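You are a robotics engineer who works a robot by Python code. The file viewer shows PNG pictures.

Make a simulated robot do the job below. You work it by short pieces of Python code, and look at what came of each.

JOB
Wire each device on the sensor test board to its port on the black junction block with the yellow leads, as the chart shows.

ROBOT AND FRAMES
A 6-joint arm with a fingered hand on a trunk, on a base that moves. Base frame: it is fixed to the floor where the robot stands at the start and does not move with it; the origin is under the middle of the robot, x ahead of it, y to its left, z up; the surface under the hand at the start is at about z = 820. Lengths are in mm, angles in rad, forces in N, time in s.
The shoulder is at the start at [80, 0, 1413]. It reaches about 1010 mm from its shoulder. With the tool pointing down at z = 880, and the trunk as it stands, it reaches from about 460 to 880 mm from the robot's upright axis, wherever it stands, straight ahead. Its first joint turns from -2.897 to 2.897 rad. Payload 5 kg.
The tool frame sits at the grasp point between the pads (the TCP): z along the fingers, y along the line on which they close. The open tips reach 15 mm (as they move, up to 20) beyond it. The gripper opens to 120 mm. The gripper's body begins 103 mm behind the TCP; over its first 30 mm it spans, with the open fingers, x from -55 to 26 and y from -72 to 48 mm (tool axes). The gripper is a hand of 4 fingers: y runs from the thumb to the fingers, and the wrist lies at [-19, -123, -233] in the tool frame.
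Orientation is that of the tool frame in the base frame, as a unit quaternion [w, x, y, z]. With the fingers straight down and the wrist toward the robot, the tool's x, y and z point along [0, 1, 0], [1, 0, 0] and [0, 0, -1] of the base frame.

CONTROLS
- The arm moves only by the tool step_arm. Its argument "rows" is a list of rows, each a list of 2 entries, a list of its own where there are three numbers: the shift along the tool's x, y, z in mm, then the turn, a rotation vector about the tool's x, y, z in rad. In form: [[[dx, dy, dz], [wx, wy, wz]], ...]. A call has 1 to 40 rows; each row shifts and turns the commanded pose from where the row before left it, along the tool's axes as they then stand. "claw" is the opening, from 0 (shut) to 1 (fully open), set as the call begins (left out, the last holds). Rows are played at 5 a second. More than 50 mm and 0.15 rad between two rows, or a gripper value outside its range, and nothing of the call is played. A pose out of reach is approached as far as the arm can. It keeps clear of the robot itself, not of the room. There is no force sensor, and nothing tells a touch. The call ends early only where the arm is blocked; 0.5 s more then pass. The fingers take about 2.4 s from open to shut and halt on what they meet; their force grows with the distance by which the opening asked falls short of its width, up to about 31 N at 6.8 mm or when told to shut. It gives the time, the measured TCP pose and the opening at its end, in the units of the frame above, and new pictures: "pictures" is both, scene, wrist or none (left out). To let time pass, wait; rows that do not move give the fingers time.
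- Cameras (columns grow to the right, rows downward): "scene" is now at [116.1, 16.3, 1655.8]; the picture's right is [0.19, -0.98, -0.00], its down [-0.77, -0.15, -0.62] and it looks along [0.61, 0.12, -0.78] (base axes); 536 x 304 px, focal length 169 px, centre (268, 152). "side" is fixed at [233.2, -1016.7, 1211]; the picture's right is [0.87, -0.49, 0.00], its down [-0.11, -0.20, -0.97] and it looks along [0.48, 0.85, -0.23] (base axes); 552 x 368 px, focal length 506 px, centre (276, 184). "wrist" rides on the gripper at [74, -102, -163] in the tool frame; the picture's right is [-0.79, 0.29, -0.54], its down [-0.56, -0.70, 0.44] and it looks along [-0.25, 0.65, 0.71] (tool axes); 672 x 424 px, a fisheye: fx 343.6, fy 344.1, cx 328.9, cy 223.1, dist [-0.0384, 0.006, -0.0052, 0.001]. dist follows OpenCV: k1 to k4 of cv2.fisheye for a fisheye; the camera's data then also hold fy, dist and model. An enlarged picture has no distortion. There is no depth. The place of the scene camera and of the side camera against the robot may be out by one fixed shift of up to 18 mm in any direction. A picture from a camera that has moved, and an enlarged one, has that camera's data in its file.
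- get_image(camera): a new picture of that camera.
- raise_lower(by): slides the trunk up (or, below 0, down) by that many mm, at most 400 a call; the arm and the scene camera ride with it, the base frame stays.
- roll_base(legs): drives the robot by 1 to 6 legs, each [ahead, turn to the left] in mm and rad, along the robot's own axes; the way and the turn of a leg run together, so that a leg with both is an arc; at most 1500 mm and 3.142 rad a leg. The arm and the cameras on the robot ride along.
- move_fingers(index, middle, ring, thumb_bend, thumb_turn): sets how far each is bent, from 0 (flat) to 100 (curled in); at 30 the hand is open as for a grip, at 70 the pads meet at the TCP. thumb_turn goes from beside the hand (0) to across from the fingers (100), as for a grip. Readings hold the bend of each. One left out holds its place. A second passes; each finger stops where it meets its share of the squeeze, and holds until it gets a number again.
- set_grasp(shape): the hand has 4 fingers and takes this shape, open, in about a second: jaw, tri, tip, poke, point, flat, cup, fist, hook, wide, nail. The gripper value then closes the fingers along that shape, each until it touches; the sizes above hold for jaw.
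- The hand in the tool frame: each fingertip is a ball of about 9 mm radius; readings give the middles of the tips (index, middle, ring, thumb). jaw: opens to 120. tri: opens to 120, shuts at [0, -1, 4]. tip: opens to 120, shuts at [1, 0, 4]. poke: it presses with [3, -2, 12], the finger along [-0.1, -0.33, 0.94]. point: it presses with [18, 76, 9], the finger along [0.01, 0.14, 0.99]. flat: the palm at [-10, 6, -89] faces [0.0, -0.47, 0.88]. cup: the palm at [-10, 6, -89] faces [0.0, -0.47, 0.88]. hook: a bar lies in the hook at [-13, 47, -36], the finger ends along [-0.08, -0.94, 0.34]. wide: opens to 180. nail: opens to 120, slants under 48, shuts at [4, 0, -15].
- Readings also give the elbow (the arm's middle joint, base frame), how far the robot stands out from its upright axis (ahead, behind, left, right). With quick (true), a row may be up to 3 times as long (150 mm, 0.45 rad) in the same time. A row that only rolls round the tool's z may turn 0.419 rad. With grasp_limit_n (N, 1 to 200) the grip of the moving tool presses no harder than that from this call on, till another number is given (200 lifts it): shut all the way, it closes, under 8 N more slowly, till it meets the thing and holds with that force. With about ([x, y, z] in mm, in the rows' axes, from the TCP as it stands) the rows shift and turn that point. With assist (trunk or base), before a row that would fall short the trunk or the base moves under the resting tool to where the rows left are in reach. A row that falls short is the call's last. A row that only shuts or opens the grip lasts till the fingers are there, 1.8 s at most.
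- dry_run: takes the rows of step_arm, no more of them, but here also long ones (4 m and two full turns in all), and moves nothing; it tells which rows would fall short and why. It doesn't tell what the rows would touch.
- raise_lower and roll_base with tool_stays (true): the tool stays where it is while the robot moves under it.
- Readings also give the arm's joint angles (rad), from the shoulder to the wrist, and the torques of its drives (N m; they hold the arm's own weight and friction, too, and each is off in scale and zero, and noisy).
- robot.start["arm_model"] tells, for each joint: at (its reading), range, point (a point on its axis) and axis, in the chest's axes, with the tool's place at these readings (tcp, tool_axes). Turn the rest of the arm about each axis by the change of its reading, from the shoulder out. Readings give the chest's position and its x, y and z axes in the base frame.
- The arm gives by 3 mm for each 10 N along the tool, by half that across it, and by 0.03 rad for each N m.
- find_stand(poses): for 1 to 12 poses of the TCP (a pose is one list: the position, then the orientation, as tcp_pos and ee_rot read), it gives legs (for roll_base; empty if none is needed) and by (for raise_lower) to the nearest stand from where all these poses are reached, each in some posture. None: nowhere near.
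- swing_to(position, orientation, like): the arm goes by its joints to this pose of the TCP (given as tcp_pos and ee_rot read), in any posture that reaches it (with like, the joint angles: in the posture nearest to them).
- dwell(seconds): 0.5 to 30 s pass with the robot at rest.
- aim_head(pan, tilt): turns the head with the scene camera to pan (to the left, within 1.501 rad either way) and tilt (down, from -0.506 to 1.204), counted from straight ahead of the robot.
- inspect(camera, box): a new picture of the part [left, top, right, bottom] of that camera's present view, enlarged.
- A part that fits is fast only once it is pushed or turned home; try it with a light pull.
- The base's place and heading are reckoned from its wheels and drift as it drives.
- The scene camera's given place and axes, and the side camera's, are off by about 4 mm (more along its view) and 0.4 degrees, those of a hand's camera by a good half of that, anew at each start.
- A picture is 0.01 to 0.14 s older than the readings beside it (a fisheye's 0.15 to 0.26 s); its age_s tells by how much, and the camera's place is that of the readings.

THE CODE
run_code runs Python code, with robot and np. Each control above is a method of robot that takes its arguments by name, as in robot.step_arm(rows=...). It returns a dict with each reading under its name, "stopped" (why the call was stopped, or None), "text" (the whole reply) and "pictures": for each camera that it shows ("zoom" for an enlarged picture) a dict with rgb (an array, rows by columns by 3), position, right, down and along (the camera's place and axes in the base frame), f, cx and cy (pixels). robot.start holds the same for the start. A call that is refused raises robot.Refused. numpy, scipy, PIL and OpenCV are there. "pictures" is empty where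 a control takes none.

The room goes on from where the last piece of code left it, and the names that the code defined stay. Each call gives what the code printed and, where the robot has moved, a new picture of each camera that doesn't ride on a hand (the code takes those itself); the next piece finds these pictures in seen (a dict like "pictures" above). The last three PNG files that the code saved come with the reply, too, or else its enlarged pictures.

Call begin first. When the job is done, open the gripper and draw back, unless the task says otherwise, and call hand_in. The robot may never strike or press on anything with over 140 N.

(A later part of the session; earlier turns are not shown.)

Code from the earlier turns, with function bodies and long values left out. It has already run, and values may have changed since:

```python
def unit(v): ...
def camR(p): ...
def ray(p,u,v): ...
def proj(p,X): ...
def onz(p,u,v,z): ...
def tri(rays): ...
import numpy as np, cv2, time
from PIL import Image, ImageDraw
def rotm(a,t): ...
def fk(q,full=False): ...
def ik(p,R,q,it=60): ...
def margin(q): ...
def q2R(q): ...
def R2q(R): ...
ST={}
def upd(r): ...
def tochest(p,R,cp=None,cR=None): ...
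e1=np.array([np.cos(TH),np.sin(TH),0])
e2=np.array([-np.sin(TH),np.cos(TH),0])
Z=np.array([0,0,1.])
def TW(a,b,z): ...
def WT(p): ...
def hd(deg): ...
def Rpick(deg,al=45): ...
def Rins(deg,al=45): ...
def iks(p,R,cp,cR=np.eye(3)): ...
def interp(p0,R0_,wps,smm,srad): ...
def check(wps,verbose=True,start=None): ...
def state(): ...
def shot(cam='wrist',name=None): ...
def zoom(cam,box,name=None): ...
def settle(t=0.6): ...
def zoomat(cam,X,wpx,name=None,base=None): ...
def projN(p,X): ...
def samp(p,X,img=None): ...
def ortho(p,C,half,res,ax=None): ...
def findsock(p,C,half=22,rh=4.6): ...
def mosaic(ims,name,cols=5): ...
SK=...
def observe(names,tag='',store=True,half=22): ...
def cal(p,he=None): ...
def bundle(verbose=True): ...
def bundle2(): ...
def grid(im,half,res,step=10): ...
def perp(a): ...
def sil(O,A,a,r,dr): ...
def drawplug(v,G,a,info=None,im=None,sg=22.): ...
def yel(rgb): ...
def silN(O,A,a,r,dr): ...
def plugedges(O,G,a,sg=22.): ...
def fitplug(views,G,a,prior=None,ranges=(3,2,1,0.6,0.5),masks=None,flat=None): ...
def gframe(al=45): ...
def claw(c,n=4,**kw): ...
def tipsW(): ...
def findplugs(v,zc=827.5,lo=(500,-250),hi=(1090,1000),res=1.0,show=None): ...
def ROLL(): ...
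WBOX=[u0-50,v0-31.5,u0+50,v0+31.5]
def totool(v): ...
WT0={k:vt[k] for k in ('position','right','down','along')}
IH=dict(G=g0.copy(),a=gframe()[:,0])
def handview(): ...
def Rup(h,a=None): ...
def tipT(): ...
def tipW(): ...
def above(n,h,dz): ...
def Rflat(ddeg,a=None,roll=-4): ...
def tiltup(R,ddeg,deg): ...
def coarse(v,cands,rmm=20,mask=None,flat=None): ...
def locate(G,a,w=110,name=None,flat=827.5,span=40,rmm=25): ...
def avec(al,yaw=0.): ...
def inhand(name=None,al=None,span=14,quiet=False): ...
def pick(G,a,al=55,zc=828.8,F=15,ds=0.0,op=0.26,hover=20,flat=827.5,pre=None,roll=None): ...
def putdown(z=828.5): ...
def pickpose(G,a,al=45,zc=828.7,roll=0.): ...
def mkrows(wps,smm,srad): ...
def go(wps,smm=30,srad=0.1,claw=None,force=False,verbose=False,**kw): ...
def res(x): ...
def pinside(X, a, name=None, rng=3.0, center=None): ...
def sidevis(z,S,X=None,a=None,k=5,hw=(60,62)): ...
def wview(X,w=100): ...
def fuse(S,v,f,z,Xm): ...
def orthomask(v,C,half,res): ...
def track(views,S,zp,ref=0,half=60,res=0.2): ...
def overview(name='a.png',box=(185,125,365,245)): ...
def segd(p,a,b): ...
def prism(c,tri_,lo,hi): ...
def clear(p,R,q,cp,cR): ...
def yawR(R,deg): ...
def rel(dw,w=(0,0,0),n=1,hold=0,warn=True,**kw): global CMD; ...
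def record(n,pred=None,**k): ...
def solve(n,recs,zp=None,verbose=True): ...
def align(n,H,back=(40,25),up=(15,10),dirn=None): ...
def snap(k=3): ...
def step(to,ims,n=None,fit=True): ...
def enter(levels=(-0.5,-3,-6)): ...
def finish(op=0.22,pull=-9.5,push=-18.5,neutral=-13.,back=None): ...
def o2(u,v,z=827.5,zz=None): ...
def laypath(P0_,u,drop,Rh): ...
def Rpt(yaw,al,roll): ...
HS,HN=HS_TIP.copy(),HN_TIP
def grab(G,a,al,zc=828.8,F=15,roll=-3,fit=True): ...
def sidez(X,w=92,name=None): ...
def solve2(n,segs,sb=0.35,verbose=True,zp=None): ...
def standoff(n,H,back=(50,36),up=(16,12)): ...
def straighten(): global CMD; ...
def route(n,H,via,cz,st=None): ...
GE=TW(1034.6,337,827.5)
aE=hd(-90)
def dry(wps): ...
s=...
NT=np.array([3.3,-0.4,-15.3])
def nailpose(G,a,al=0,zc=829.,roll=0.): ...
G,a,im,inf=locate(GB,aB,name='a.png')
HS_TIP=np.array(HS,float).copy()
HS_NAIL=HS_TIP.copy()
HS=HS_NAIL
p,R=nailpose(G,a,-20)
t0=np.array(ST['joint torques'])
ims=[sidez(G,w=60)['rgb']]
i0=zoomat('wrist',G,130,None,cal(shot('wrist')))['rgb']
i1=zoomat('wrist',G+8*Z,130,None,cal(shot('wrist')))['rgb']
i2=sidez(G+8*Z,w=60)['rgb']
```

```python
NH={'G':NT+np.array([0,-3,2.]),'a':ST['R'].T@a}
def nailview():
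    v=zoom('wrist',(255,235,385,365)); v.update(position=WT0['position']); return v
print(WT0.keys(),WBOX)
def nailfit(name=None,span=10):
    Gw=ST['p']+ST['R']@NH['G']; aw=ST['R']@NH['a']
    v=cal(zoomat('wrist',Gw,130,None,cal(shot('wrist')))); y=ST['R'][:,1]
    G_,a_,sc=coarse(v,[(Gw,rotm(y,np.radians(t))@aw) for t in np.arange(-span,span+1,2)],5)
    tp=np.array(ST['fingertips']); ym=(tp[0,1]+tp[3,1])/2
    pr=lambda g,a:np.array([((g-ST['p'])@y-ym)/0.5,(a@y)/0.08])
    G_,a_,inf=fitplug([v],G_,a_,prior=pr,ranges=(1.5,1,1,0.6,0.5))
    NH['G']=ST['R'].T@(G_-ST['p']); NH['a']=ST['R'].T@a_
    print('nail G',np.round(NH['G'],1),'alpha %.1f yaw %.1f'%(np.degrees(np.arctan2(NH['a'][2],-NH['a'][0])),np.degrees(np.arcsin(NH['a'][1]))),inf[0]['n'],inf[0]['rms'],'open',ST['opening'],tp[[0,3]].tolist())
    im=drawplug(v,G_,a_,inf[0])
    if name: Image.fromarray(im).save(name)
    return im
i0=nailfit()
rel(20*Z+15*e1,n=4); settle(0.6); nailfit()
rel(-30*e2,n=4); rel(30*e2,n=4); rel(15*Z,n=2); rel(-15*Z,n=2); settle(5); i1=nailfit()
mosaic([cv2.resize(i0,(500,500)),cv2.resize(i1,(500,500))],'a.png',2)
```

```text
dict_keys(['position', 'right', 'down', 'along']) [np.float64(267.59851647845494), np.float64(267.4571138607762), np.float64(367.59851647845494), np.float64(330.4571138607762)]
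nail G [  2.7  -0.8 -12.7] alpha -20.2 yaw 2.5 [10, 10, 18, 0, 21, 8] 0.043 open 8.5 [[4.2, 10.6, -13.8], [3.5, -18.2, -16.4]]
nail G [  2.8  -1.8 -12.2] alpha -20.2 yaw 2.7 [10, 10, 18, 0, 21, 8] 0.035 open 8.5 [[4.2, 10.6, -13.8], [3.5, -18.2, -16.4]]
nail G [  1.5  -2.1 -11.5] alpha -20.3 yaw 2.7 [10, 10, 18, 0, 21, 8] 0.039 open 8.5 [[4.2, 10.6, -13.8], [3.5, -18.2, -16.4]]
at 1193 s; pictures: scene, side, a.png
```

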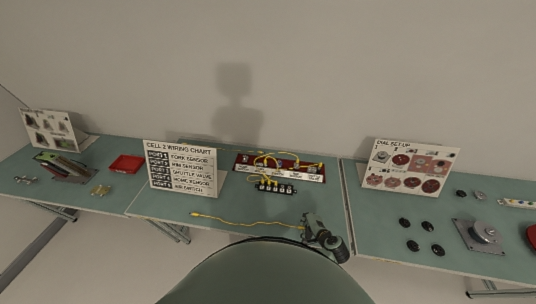

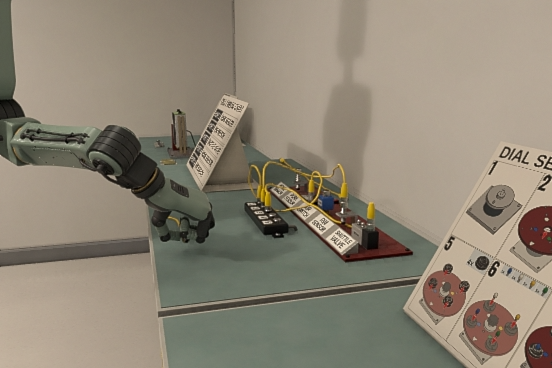

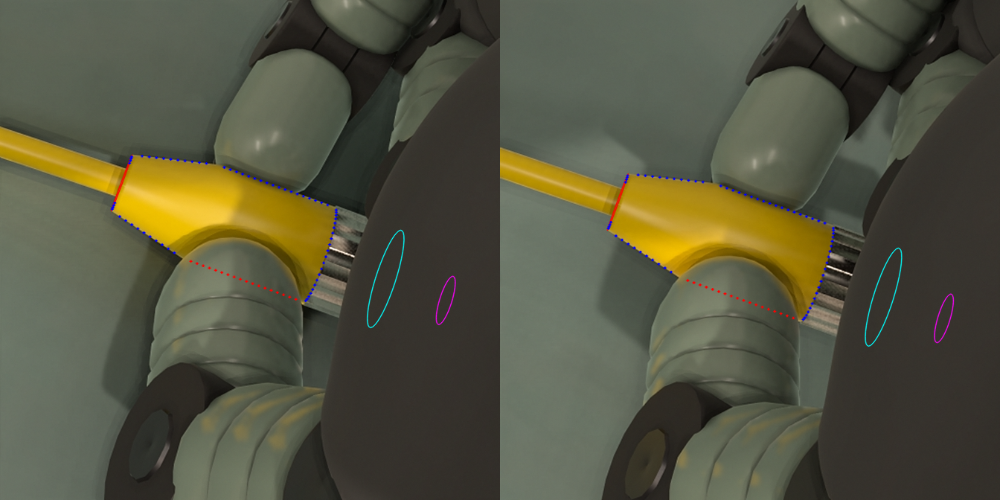

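```python
def nailfit(name=None,span=8):
    v=handview(); y=np.array([0,1.,0])
    G_,a_,sc=coarse(v,[(NH['G'],rotm(y,np.radians(t))@NH['a']) for t in np.arange(-span,span+1,2)],4)
    tp=np.array(ST['fingertips']); ym=(tp[0,1]+tp[3,1])/2
    pr=lambda g,a:np.array([(g[1]-ym)/0.5,a[1]/0.08])
    G_,a_,inf=fitplug([v],G_,a_,prior=pr,ranges=(1.5,1,1,0.6,0.5)); NH['G']=G_; NH['a']=a_
    print('nail G',np.round(G_,1),'alpha %.1f yaw %.1f'%(np.degrees(np.arctan2(a_[2],-a_[0])),np.degrees(np.arcsin(a_[1]))),inf[0]['n'],inf[0]['rms'],'open',ST['opening'],tp[[0,3]].tolist())
    im=drawplug(v,G_,a_,inf[0])
    if name: Image.fromarray(im).save(name)
    return im
rel(-15*Z-10*e1,n=3); settle(0.5)
i0=nailfit(); claw(0.0,n=5,grasp_limit_n=9); settle(2); nailfit(); settle(5); i1=nailfit()
mosaic([i0,i1],'a.png',2); print(np.round(tipsW(),1))
```

```text
nail G [  2.   -2.8 -12.5] alpha -20.1 yaw 2.4 [10, 10, 18, 0, 20, 8] 0.046 open 8.5 [[4.2, 10.6, -13.8], [3.5, -18.2, -16.4]]
nail G [  1.9  -2.8 -12.3] alpha -20.1 yaw 2.4 [10, 10, 18, 0, 19, 8] 0.047 open 8.4 [[4.2, 10.6, -13.8], [3.5, -18.2, -16.4]]
nail G [  2.   -2.8 -12.3] alpha -20.2 yaw 2.4 [10, 10, 18, 0, 19, 8] 0.045 open 8.4 [[4.2, 10.6, -13.8], [3.5, -18.2, -16.4]]
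[[552.1  46.8 840.7]
 [523.3  45.9 842.9]]
at 1203 s; pictures: scene, side, a.png
```

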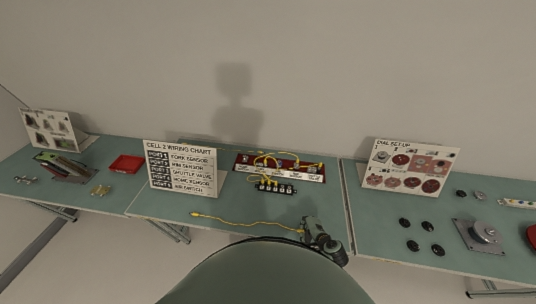

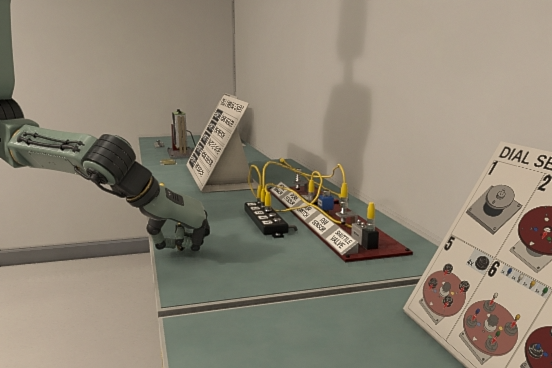

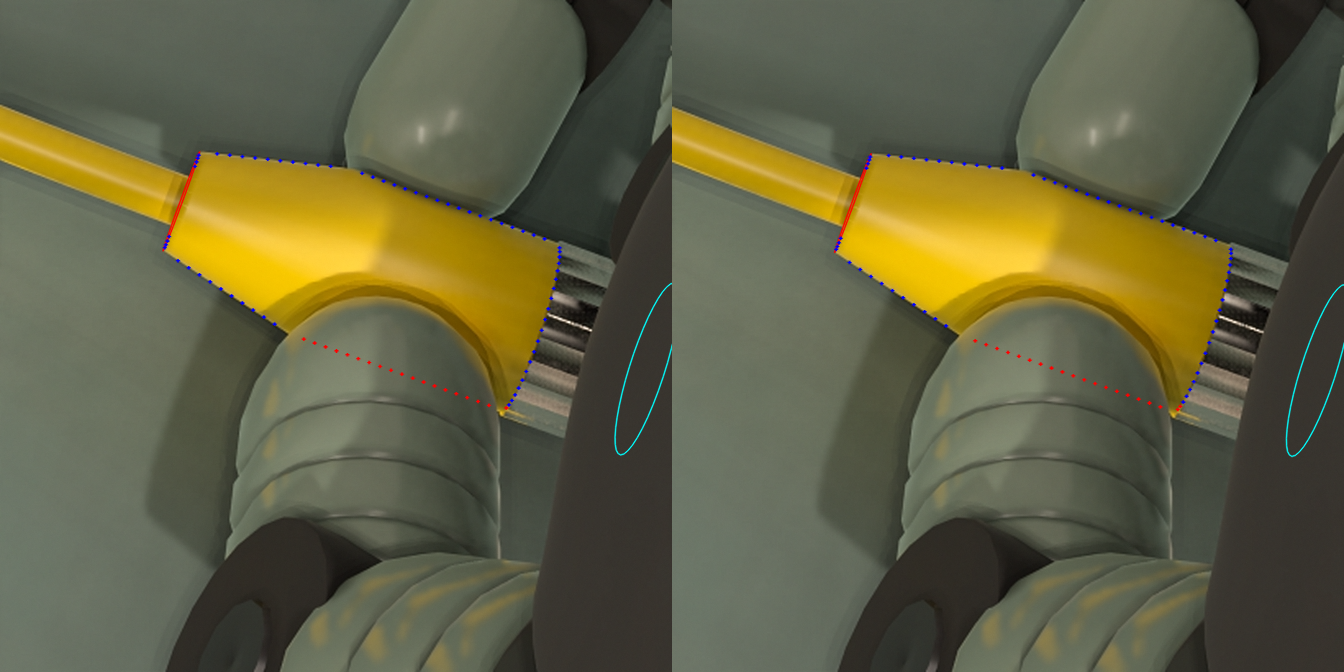

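```python
def naildown(op=0.25):
    Gw=ST['p']+ST['R']@NH['G']; rel((831.5-Gw[2])*Z,n=max(2,int((Gw[2]-828)/8))); settle(0.5)
    Gw=ST['p']+ST['R']@NH['G']; rel((828.3-Gw[2])*Z,n=2); settle(0.5)
    claw(op,n=8,grasp_limit_n=5); rel(60*Z,n=6)
naildown()
go([(TW(650,0,1020),Rpick(-92,-20))],verbose=True)
upd(robot.set_grasp(shape='tip')); HS=HS_TIP; claw(0.2,n=8,grasp_limit_n=6)
go([(TW(850,250,1130),Rpick(-90,0))],verbose=True); state()
SC=overview('a.png')
```

```text
check: err 0.000 jump 0.04 |q6|min 1.47 margin [2.06 0.96 0.57 2.19 0.3  2.35] q [ 0.7   0.12  1.99  0.64 -1.7  -0.34] {}
check: err 0.000 jump 0.06 |q6|min 1.68 margin [2.22 1.29 0.5  2.26 0.31 2.7 ] q [-0.14  0.52  1.81 -0.07 -1.69  0.09] {}
t 1219.1 TCP(table) [ 850.7  250.2 1129.5] open 24.7 q [-0.138  0.522  1.808 -0.08  -1.688  0.096] chest z 1490.1 tips [1.3, 20.3, 4.8] [0.7, -22.2, 3.5]
at 1219 s; pictures: scene, side, a.png
```

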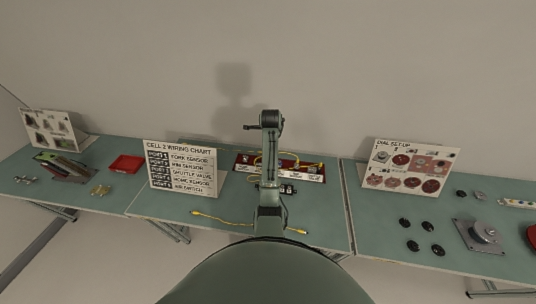

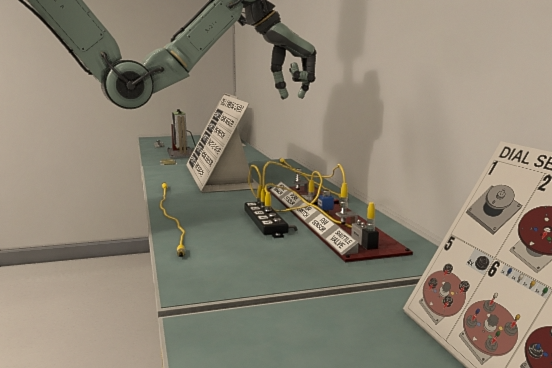

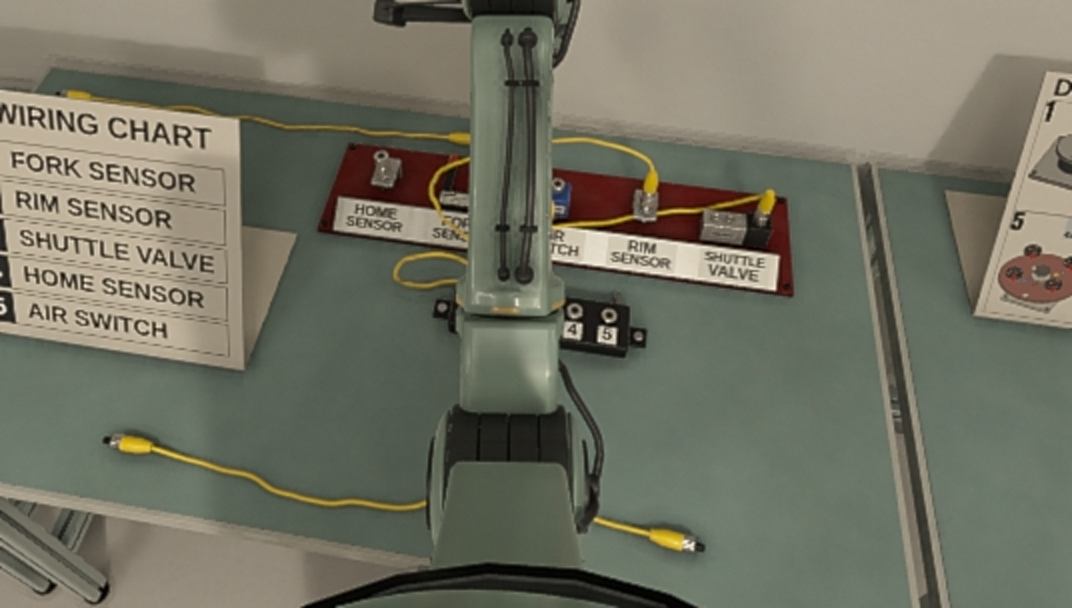

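```python
VW=[]
def addview(X=TW(900,270,890),w=360):
    settle(0.8); b=cal(shot('wrist')); VW.append(cal(zoomat('wrist',X,w,None,b)))
upd(robot.raise_lower(by=-110,tool_stays=True))
for P,R in [(TW(860,100,1090),Rpick(-90,0)),(TW(960,120,1090),Rpick(-90,0)),(TW(900,250,1090),Rpick(-90,10)),(TW(780,180,1060),Rpick(-90,0))]:
    go((P,R)); addview()
mosaic([cv2.resize(v['rgb'],None,fx=.8,fy=.8) for v in VW],'a.png',2)
```

```text
at 1231 s; pictures: scene, side, a.png
```

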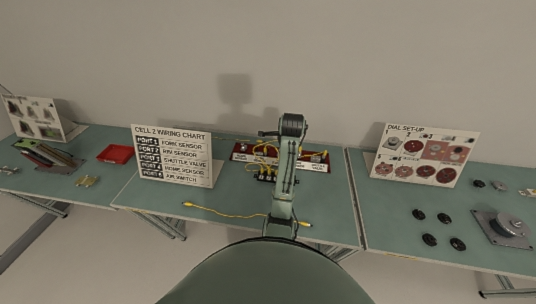

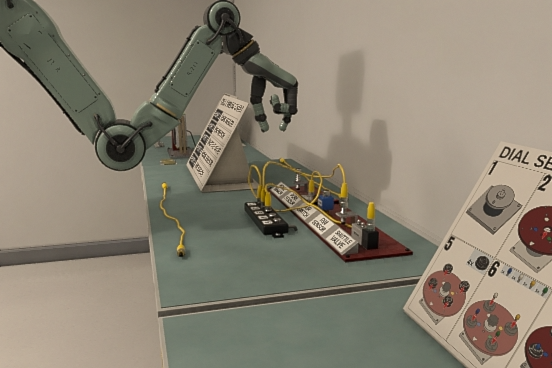

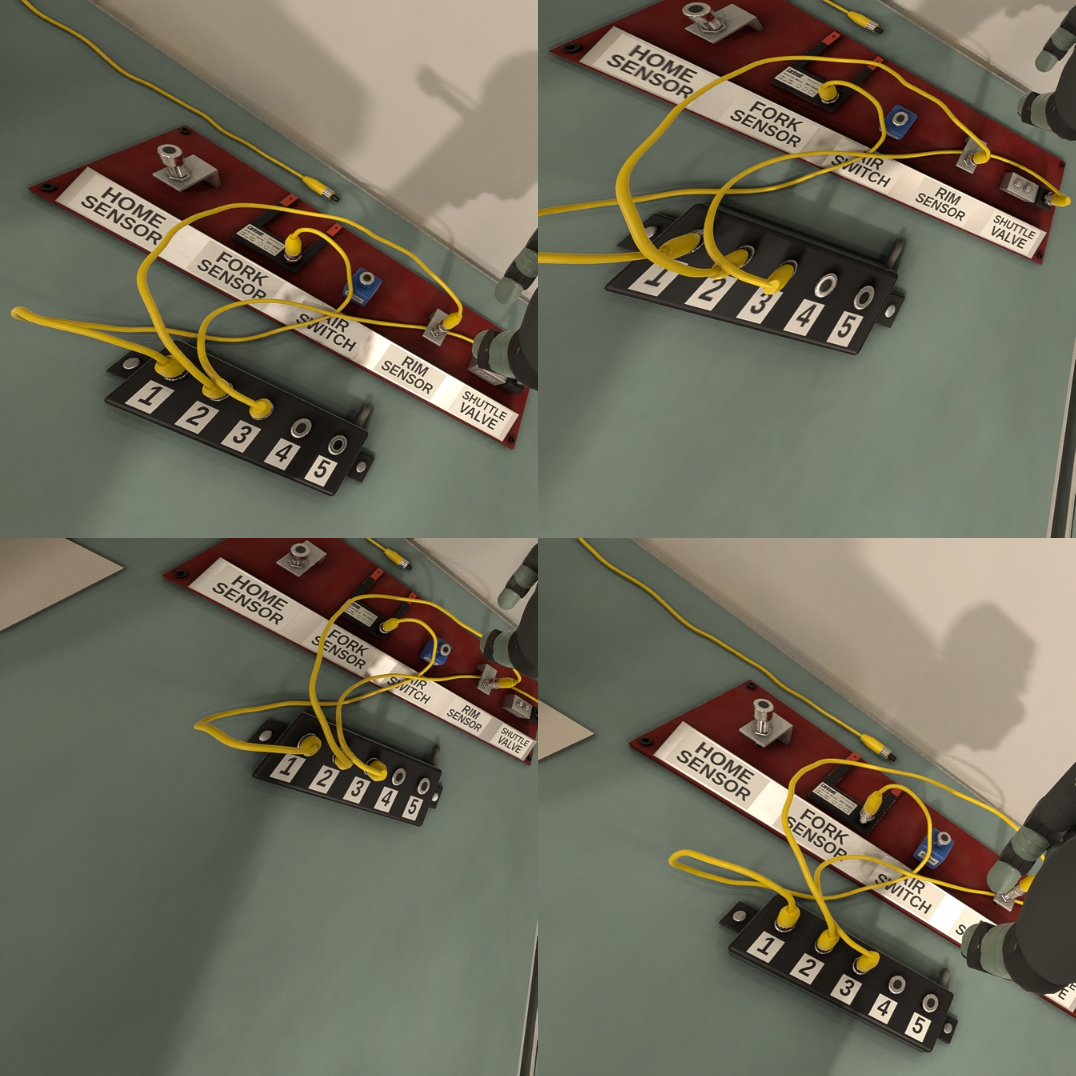

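```python
import matplotlib; matplotlib.use('Agg'); import matplotlib.pyplot as plt
def carve(views,tol=4.0,need=4,lo=(700,-90,822),hi=(1060,520,1040),st=4):
    g=np.stack(np.meshgrid(*[np.arange(l,h,st) for l,h in zip(lo,hi)],indexing='ij'),-1).reshape(-1,3).astype(float)
    O=TW(0,0,0); W=O+g[:,:1]*e1+g[:,1:2]*e2+g[:,2:]*Z; yes=np.zeros(len(g),int); no=np.zeros(len(g),int)
    for v in views:
        m=(yel(v['rgb'])>0.3).astype(np.uint8); D=cv2.distanceTransform(1-m,cv2.DIST_L2,5); uv=projN(v,W); dep=(W-v['position'])@v['along']
        ins=(uv[:,0]>2)&(uv[:,1]>2)&(uv[:,0]<m.shape[1]-3)&(uv[:,1]<m.shape[0]-3)&(dep>30)
        i=np.where(ins)[0]; d=D[uv[i,1].round().astype(int),uv[i,0].round().astype(int)]*dep[i]/v['f']
        yes[i[d<tol]]+=1; no[i[d>=tol]]+=1
    return g[(yes>=need)&(no==0)|((yes>=need)&(no<=1)&(yes>=len(views)-1))],g,yes,no
sv=sidez(TW(880,220,890),w=170)
CB,g_,yes,no=carve(VW+[sv],tol=2.5,need=4)
CB=g_[(yes>=4)&(no==0)]
fig,ax=plt.subplots(2,1,figsize=(11,10))
s=ax[0].scatter(-CB[:,1],CB[:,0],c=CB[:,2],s=8,cmap='jet'); plt.colorbar(s,ax=ax[0]); ax[0].set_aspect('equal'); ax[0].grid()
s=ax[1].scatter(-CB[:,1],CB[:,2],c=CB[:,0],s=8,cmap='jet'); plt.colorbar(s,ax=ax[1]); ax[1].set_aspect('equal'); ax[1].grid()
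for k,v in SK.items(): w=WT(v); ax[0].plot(-w[1],w[0],'k+'); ax[1].plot(-w[1],w[2],'k+')
plt.tight_layout(); plt.savefig('a.png',dpi=90); plt.close()
```

```text
Traceback (most recent call last):
  File "code168", line 1, in <module>
    import matplotlib; matplotlib.use('Agg'); import matplotlib.pyplot as plt
    ^^^^^^^^^^^^^^^^^
ModuleNotFoundError: No module named 'matplotlib'
at 1231 s; pictures: none, as the robot has not moved
```

```python
def carve(views,tol=4.0,lo=(700,-90,822),hi=(1060,520,1040),st=4):
    g=np.stack(np.meshgrid(*[np.arange(l,h,st) for l,h in zip(lo,hi)],indexing='ij'),-1).reshape(-1,3).astype(float)
    O=TW(0,0,0); W=O+g[:,:1]*e1+g[:,1:2]*e2+g[:,2:]*Z; yes=np.zeros(len(g),int); no=np.zeros(len(g),int)
    for v in views:
        m=(yel(v['rgb'])>0.3).astype(np.uint8); D=cv2.distanceTransform(1-m,cv2.DIST_L2,5); uv=projN(v,W); dep=(W-v['position'])@v['along']
        ins=(uv[:,0]>2)&(uv[:,1]>2)&(uv[:,0]<m.shape[1]-3)&(uv[:,1]<m.shape[0]-3)&(dep>30)
        i=np.where(ins)[0]; d=D[uv[i,1].round().astype(int),uv[i,0].round().astype(int)]*dep[i]/v['f']
        yes[i[d<tol]]+=1; no[i[d>=tol]]+=1
    return g,yes,no
def plotmap(CB,name='a.png',extra=None):
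    s=1.7; A=np.full((int(400*s),int(640*s),3),255,np.uint8); B=np.full((int(240*s),int(640*s),3),255,np.uint8)
    pa=lambda p:(int((520-p[1])*s),int((1080-p[0])*s)); pb=lambda p:(int((520-p[1])*s),int((1050-p[2])*s))
    col=lambda t:[int(c) for c in cv2.applyColorMap(np.uint8([[np.clip(t,0,1)*255]]),cv2.COLORMAP_JET)[0,0][::-1]]
    for y in range(-100,520,50):
        for I in (A,B): x=int((520-y)*s); cv2.line(I,(x,0),(x,2000),(220,220,220),1); cv2.putText(I,str(y),(x+2,12),0,0.4,(0,0,0),1)
    for x in range(700,1080,50): y=int((1080-x)*s); cv2.line(A,(0,y),(2000,y),(220,220,220),1); cv2.putText(A,str(x),(2,y-2),0,0.4,(0,0,0),1)
    for z in range(820,1050,40): y=int((1050-z)*s); cv2.line(B,(0,y),(2000,y),(220,220,220),1); cv2.putText(B,str(z),(2,y-2),0,0.4,col((z-820)/180),1)
    for p in CB[np.argsort(CB[:,2])]: cv2.circle(A,pa(p),3,col((p[2]-820)/180),-1)
    for p in CB[np.argsort(-CB[:,0])]: cv2.circle(B,pb(p),3,col((p[0]-720)/330),-1)
    for k,v in SK.items(): w=WT(v); cv2.drawMarker(A,pa(w),(0,0,0),0,12,2); cv2.drawMarker(B,pb(w),(0,0,0),0,12,2)
    for c,r in (extra or []): cv2.circle(A,pa(c),int(r*s),(120,0,120),1); cv2.circle(B,pb(c),int(r*s),(120,0,120),1)
    Image.fromarray(np.vstack([A,B])).save(name)
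sv=sidez(TW(880,220,890),w=170)
g_,yes,no=carve(VW+[sv],tol=3.0)
CB=g_[(yes>=4)&(no==0)]; print(len(CB))
p,R=pickpose(GE,aE,al=15,roll=-4)
plotmap(CB,extra=[(WT(p+R@s[:3]),s[3]) for s in HS])
```

```text
3824
at 1231 s; pictures: a.png
```

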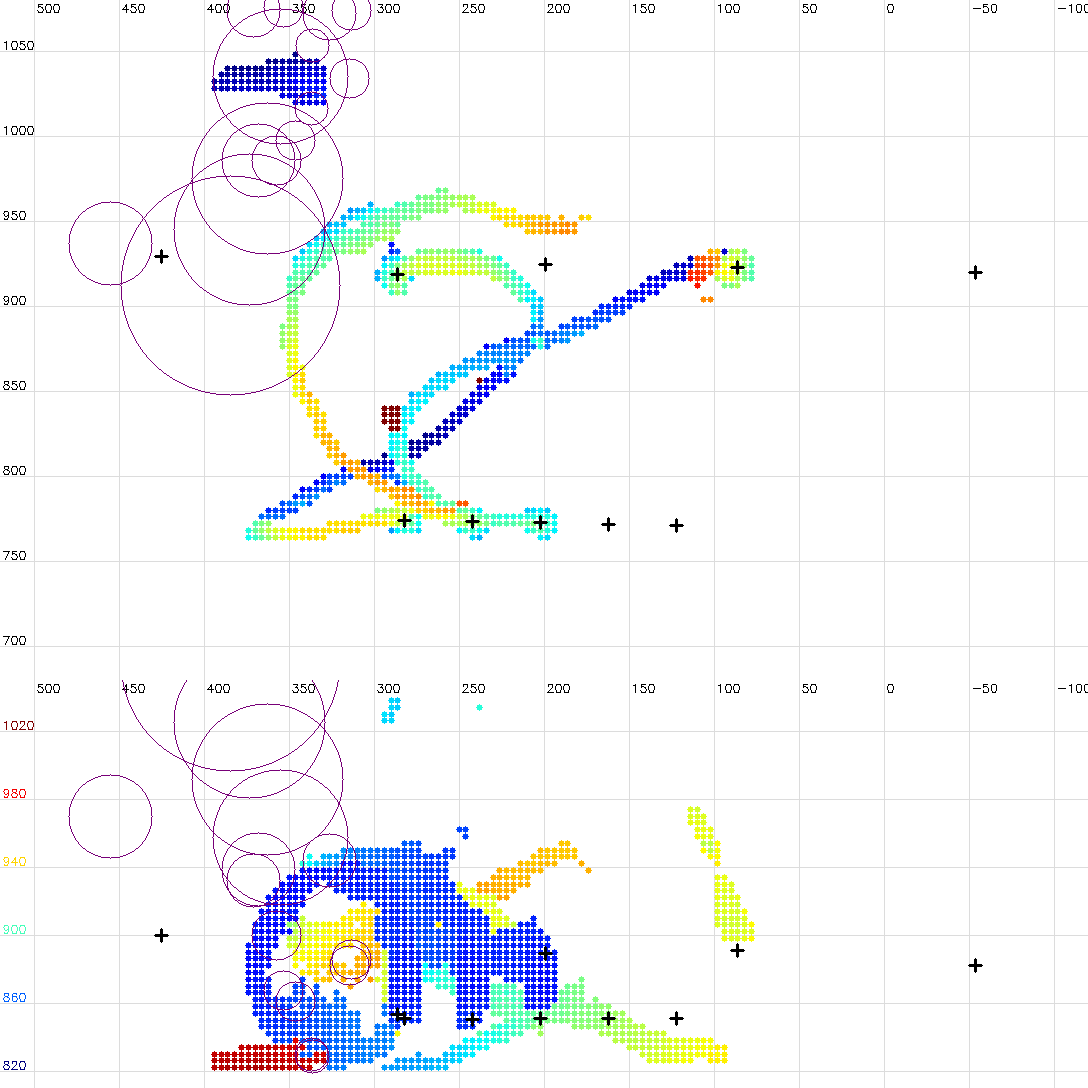

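```python
CAB=CB[(CB[:,2]<985)&(CB[:,0]<1000)&~((CB[:,2]>955)&(CB[:,0]<880))]
CAB=np.vstack([CAB,np.linspace([925,115,975],[948,185,952],12)])
from scipy.spatial import cKDTree
CT=cKDTree(CAB)
_clear0=clear if '_clear0' not in globals() else _clear0
def clear(p,R,q,cp,cR):
    out=_clear0(p,R,q,cp,cR)
    C=[(n,WT(p+R@s[:3]),s[3]) for n,s in zip(HN,HS)]
    _,_,ps,_=fk(q,True); el=cp+cR@ps[2]; wr=cp+cR@ps[4]
    C+=[('elbow',WT(el),70),('fore0',WT(.75*el+.25*wr),55),('fore',WT(.5*el+.5*wr),55),('fore2',WT(.25*el+.75*wr),55)]
    d=CT.query(np.array([c for _,c,_ in C]))[0]-np.array([r for *_,r in C]); i=d.argmin(); out['cable']=(round(float(d[i])),C[i][0])
    return out
def st_at(p,R,cz,q0=None):
    cp=ST['cp'].copy(); cp[2]=cz; q,e=ik(*tochest(p,R,cp),ST['q'] if q0 is None else q0); return (p,R,q,cp)
AE=22
p,R=pickpose(GE,aE,al=AE,roll=-4)
check([(TW(985,300,1080),R)])
for cz in (1300,1250,1200,1165):
    s=st_at(TW(1015,320,1000),R,cz); print(cz,np.round(s[2],2),margin(s[2]).round(2))
for cz in (1165,1190):
    s=st_at(TW(1015,320,1000),R,cz)
    pe,Re=pickpose(TW(1015,-140,827.5),aE,al=AE,roll=-4)
    check([(p+100*Z,R),(p,R)],start=s)
    check([(p,R),(p+70*Z,R),(TW(1030,-130,900),R)],start=s)
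    check([(p,R),(p+70*Z,R),(TW(1030,-130,900),R),(pe,Re)],start=s)
```

```text
check: err 0.000 jump 0.12 |q6|min 1.50 margin [2.54 1.21 0.53 2.35 0.12 2.91] q [-0.32  0.95  1.11 -0.51 -1.5   0.1 ] {}
1300 [-0.34  1.06  0.87 -0.52 -1.39  0.17] [2.52 1.1  0.84 2.34 0.61 2.83]
1250 [-0.34  1.12  0.9  -0.52 -1.47  0.13] [2.52 1.04 0.87 2.34 0.54 2.87]
1200 [-0.34  1.19  0.9  -0.52 -1.53  0.09] [2.52 0.97 0.87 2.35 0.48 2.91]
1165 [-0.34  1.25  0.89 -0.51 -1.57  0.07] [2.52 0.92 0.85 2.35 0.44 2.93]
check: err 0.000 jump 0.07 |q6|min 1.22 margin [2.51 0.91 0.53 2.3  0.48 2.71] q [-0.35  1.16  0.56 -0.56 -1.22  0.29] {'table': (-1, 'idx'), 'wall': (9, 'idxK'), 'parts': (6, 'board:thb'), 'sock': (41, 'home:cam'), 'cable': (43, 'thbIP')}
check: err 0.000 jump 0.07 |q6|min 1.19 margin [2.51 0.94 0.53 2.3  0.47 2.58] q [ 0.3   1.16  0.77 -0.12 -1.19 -0.42] {'table': (-1, 'idx'), 'wall': (9, 'idxK'), 'parts': (6, 'board:thb'), 'sock': (41, 'home:cam'), 'cable': (22, 'thbIP')}
check: err 0.000 jump 0.07 |q6|min 1.11 margin [2.51 0.94 0.53 2.3  0.47 2.57] q [ 0.32  1.05  0.8  -0.11 -1.11 -0.43] {'table': (-1, 'idx'), 'wall': (9, 'idxK'), 'parts': (6, 'board:thb'), 'sock': (22, 'shut:cam'), 'cable': (22, 'thbIP')}
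check: err 0.000 jump 0.08 |q6|min 1.16 margin [2.51 0.94 0.46 2.29 0.51 2.67] q [-0.35  1.16  0.49 -0.58 -1.16  0.34] {'table': (-1, 'idx'), 'wall': (9, 'idxK'), 'parts': (6, 'board:thb'), 'sock': (41, 'home:cam'), 'cable': (43, 'thbIP')}
check: err 0.000 jump 0.10 |q6|min 1.15 margin [2.51 0.97 0.46 2.29 0.5  2.59] q [ 0.3   1.14  0.75 -0.12 -1.15 -0.41] {'table': (-1, 'idx'), 'wall': (9, 'idxK'), 'parts': (6, 'board:thb'), 'sock': (41, 'home:cam'), 'cable': (22, 'thbIP')}
check: err 0.000 jump 0.10 |q6|min 1.05 margin [2.51 0.97 0.46 2.29 0.5  2.58] q [ 0.32  1.04  0.76 -0.12 -1.05 -0.42] {'table': (-1, 'idx'), 'wall': (9, 'idxK'), 'parts': (6, 'board:thb'), 'sock': (22, 'shut:cam'), 'cable': (22, 'thbIP')}
at 1231 s; pictures: none, as the robot has not moved
```

```python
p,R=pickpose(GE,aE,al=AE,roll=-4)
go([(TW(985,300,1060),R)],claw=0.2)
upd(robot.raise_lower(by=1290-ST['cp'][2],tool_stays=True))
go([(TW(1015,315,980),R)])
upd(robot.raise_lower(by=1180-ST['cp'][2],tool_stays=True)); state()
go([(p+55*Z-25*e2-8*e1,R)],smm=12,verbose=True); settle(0.8)
G,a,im,inf=locate(GE,aE,name='a.png'); Image.fromarray(shot('wrist')['rgb']).save('b.png'); sidez(TW(1040,320,900),w=130,name='c.png'); state()
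```

```text
t 1238.7 TCP(table) [1014.4  314.2  980.4] open 24.7 q [-0.328  1.183  0.922 -0.511 -1.532  0.08 ] chest z 1180.4 tips [1.3, 20.3, 4.8] [0.2, -22.3, 3.8]
check: err 0.000 jump 0.04 |q6|min 1.36 margin [2.54 1.   0.76 2.34 0.51 2.83] q [-0.32  1.11  0.79 -0.52 -1.36  0.17] {'table': (54, 'idx'), 'wall': (17, 'idxK'), 'parts': (45, 'board:thb'), 'cable': (35, 'thbIP')}
plug [1034.4  338.   826.6] dir -89.8 sc 79 [10, 10, 18, 18, 21, 8] 0.068
t 1242.1 TCP(table) [1028.   310.7  887.3] open 24.7 q [-0.321  1.114  0.785 -0.524 -1.356  0.182] chest z 1180.4 tips [1.3, 20.3, 4.8] [0.2, -22.3, 3.8]
at 1242 s; pictures: scene, side, a.png, b.png, c.png
```

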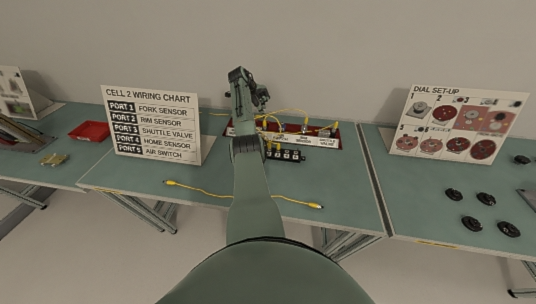

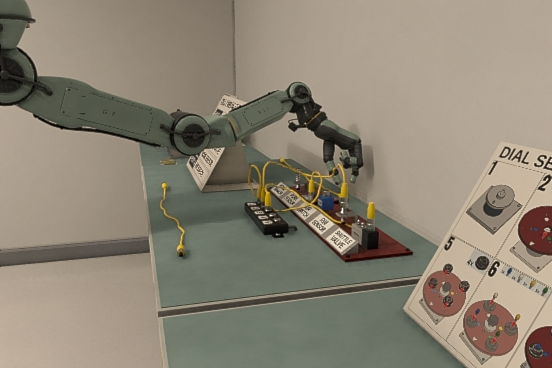

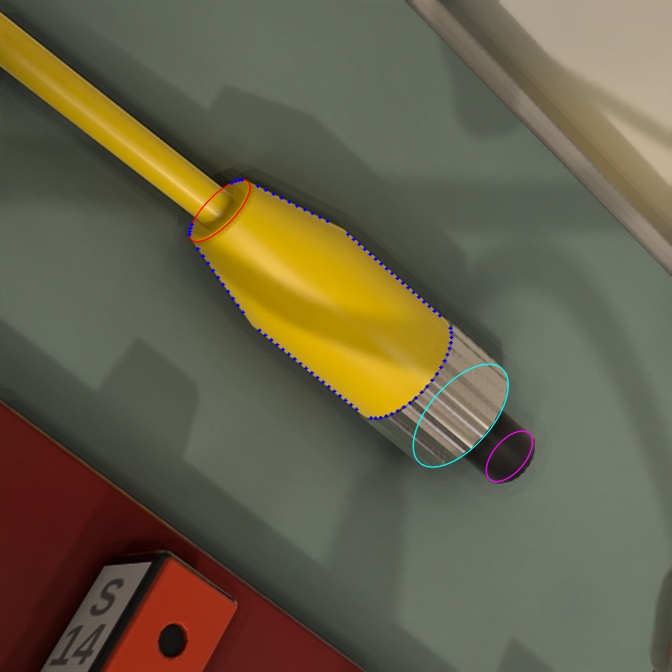

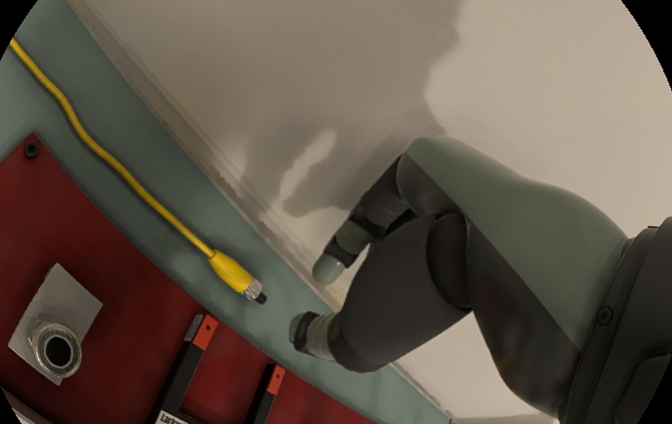

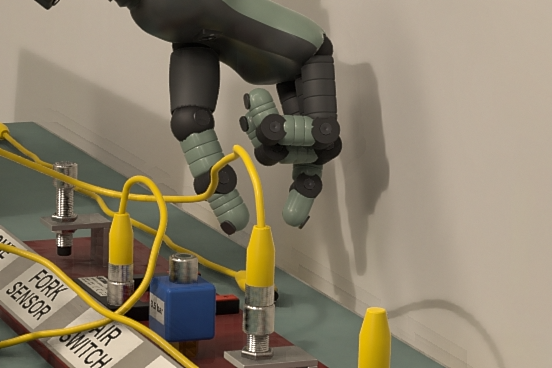

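```python
b=cal(shot('wrist')); v=cal(zoomat('wrist',G-20*e1,170,None,b)); Image.fromarray(v['rgb']).save('a.png')
for zz in (836,842,848):
    print(zz,[np.round(WT(onz(b,*uv,zz)),0).tolist() for uv in [(207,314),(219,322),(196,314),(274,364),(285,369)]])
print('back edge',np.round(WT(onz(b,262,228,820)),0),'board edge',np.round(WT(onz(b,150,258,830)),0))
p,R=pickpose(G,a,al=AE,roll=-4)
for t in ([0,-22,3.8],[0,-27,-8],[0,-33,-20]): print(np.round(WT(p+R@np.array(t)),0))
```

```text
836 [[996.0, 349.0, 836.0], [996.0, 339.0, 836.0], [991.0, 355.0, 836.0], [994.0, 284.0, 836.0], [995.0, 272.0, 836.0]]
842 [[993.0, 352.0, 842.0], [994.0, 342.0, 842.0], [989.0, 358.0, 842.0], [992.0, 289.0, 842.0], [993.0, 278.0, 842.0]]
848 [[991.0, 355.0, 848.0], [992.0, 346.0, 848.0], [987.0, 361.0, 848.0], [990.0, 295.0, 848.0], [991.0, 284.0, 848.0]]
back edge [1087.  331.  820.] board edge [1002.  395.  830.]
[1013.  338.  829.]
[1008.  342.  840.]
[1002.  347.  851.]
at 1242 s; pictures: a.png
```

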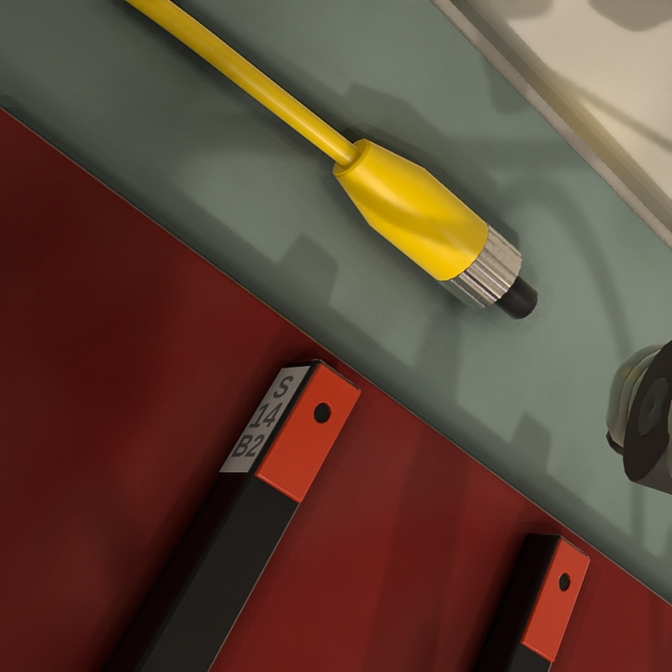

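```python
p,R=pickpose(G,a,al=AE,roll=-4)
rel(p+28*Z-18*e2-ST['p'],n=5,claw=0.18); settle(1.0)
G,a,im,inf=locate(G,a,span=8,rmm=8); state()
ims=grab(G+0.7*e1,a,AE,roll=-4,F=12)
mosaic([cv2.resize(im,(450,450))]+[cv2.resize(i,(450,450)) for i in ims],'a.png',3); state()
```

```text
plug [1034.3  338.4  827. ] dir -89.6 sc 81 [10, 10, 18, 18, 21, 8] 0.064
t 1244.5 TCP(table) [1035.   321.4  860.6] open 22.1 q [-0.332  1.14   0.651 -0.543 -1.267  0.248] chest z 1180.4 tips [0.5, 18.9, 5.1] [-0.2, -21.3, 3.6]
down [[1055.1, 337.4, 831.7], [1014.9, 338.0, 833.1]] [-0.22, 29.98, 0.87, 6.67, -0.21, 0.86, 0.16]
inhand G [ 2.97 -1.49  8.88] rel g0 (along,y,up) [-0.  -0.2 -5.6] alpha 21.0 yaw 0.6 [10, 10, 18, 3, 0, 8] 0.027 open 6.3
inhand G [ 2.96 -0.44  9.89] rel g0 (along,y,up) [ 0.5  0.9 -6.4] alpha 21.9 yaw 2.1 [10, 10, 18, 3, 1, 8] 0.058 open 6.8
t 1255.4 TCP(table) [1035.6  339.   843.5] open 6.8 q [-0.351  1.178  0.527 -0.559 -1.204  0.293] chest z 1179.0 tips [1.7, 13.1, 4.9] [1.2, -14.5, 3.6]
at 1255 s; pictures: scene, side, a.png
```

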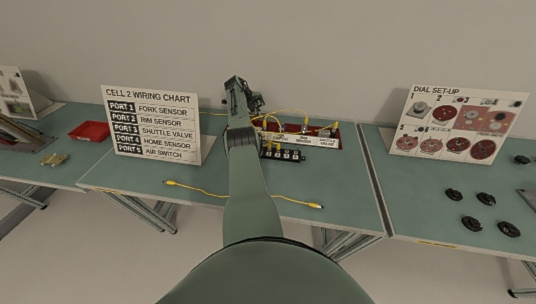

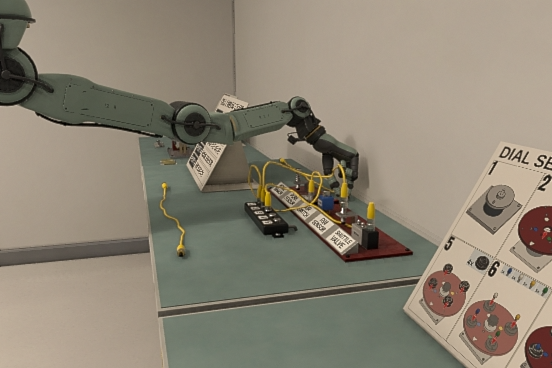

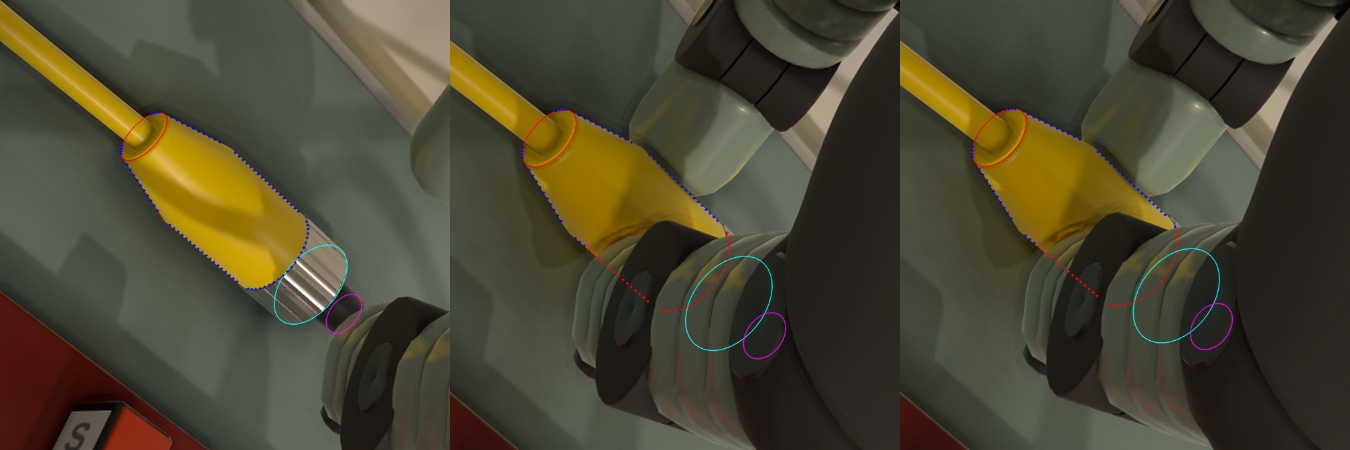

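```python
inhand(span=4)
R2=tiltup(ST['R'],-90,-18)
wps=[(TW(1034,325,860),R2),(TW(1034,110,860),R2)]
check(wps+[(TW(1030,-120,860),R2)])
go(wps[:1],smm=5,srad=0.04); settle(0.5); inhand(span=4)
go(wps[1:],smm=9); settle(0.5); inhand('a.png',span=4); sidez(TW(1030,110,880),w=130,name='b.png'); state()
```

```text
inhand G [ 2.96 -0.49  9.81] rel g0 (along,y,up) [ 0.4  0.8 -6.4] alpha 21.8 yaw 2.1 [10, 10, 18, 3, 1, 8] 0.055 open 6.8
check: err 0.000 jump 0.17 |q6|min 1.02 margin [2.48 0.86 0.31 2.4  0.66 2.55] q [ 0.38  1.3   0.34  0.2  -1.02 -0.45] {'table': (14, 'idx'), 'wall': (9, 'idxK'), 'parts': (12, 'board:thb'), 'sock': (38, 'rim:thb2'), 'cable': (9, 'thb2')}
inhand G [ 2.81 -0.88  9.56] rel g0 (along,y,up) [ 0.2  0.4 -6.1] alpha 19.0 yaw -0.1 [10, 10, 17, 3, 0, 8] 0.046 open 4.6
inhand G [ 2.81 -0.84  9.65] rel g0 (along,y,up) [ 0.2  0.5 -6.2] alpha 18.9 yaw -0.1 [10, 10, 16, 3, 0, 8] 0.048 open 4.6
t 1263.8 TCP(table) [1034.3  110.5  858.8] open 4.6 q [ 0.07   1.004  0.972 -0.021 -1.326 -0.089] chest z 1179.0 tips [1.6, 13.4, 6.5] [1.2, -14.5, 3.6]
at 1264 s; pictures: scene, side, a.png, b.png
```

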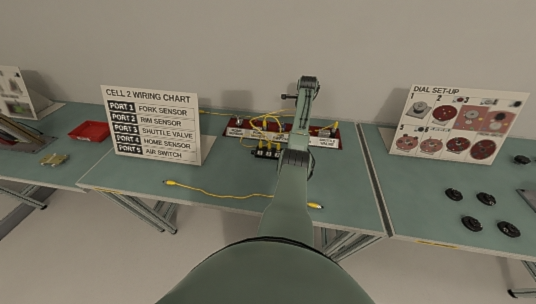

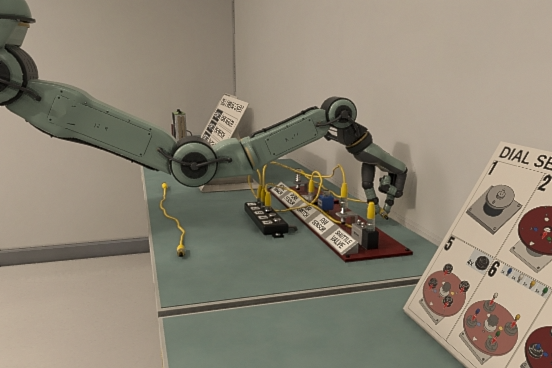

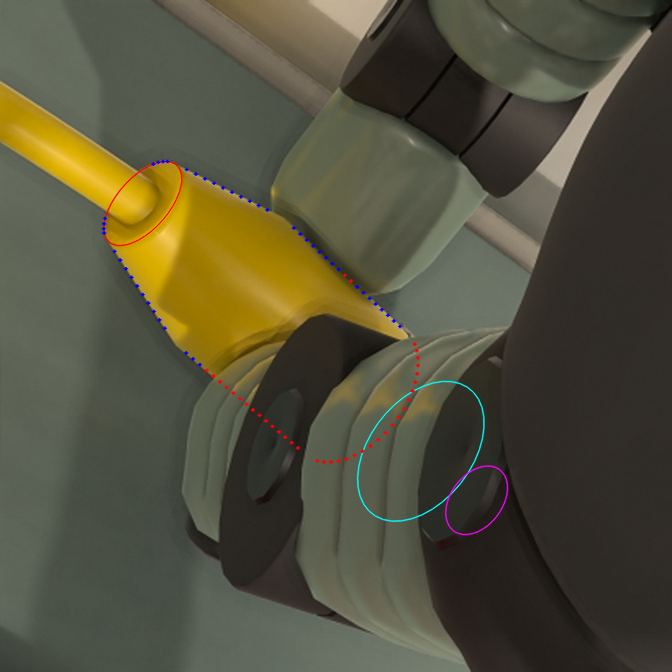

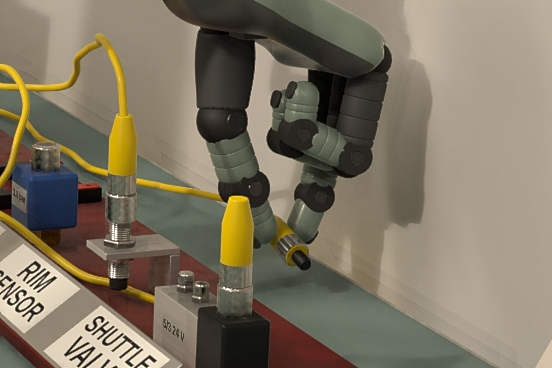

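```python
R3=Rflat(-92)
wps=[(TW(1032,-70,860),R2),(TW(1013,-122,848),R3)]
go(wps,smm=8,srad=0.04,verbose=True); settle(0.5); inhand(span=4)
Gw=ST['p']+ST['R']@IH['G']; aw=ST['R']@IH['a']; print(WT(Gw),WT(aw))
putdown(); settle(0.8)
G,a,im,inf=locate(Gw,unit(aw*[1,1,0]),name='a.png'); Image.fromarray(shot('wrist')['rgb']).save('b.png'); state()
```

```text
check: err 0.000 jump 0.06 |q6|min 1.16 margin [2.54 1.   0.61 2.72 0.69 2.64] q [ 0.31  1.05  0.83 -0.1  -1.16 -0.36] {'table': (14, 'idx'), 'wall': (11, 'idxK'), 'parts': (17, 'board:thb'), 'sock': (29, 'shut:thb3'), 'cable': (18, 'cam')}
inhand G [ 3.01 -0.96  9.51] rel g0 (along,y,up) [ 0.1  0.3 -6.2] alpha 20.1 yaw 0.1 [10, 10, 16, 3, 0, 8] 0.043 open 4.6
[1010.006 -122.516  837.227] [-0.037 -0.999 -0.027]
plug [1011.2 -121.7  827.2] dir -91.1 sc 80 [10, 10, 18, 18, 21, 8] 0.062
t 1278.0 TCP(table) [1011.9 -119.8  883.8] open 32.3 q [ 0.311  1.082  0.866 -0.098 -1.241 -0.367] chest z 1179.0 tips [1.0, 25.3, 5.0] [-0.6, -26.2, 3.7]
at 1278 s; pictures: scene, side, a.png, b.png
```

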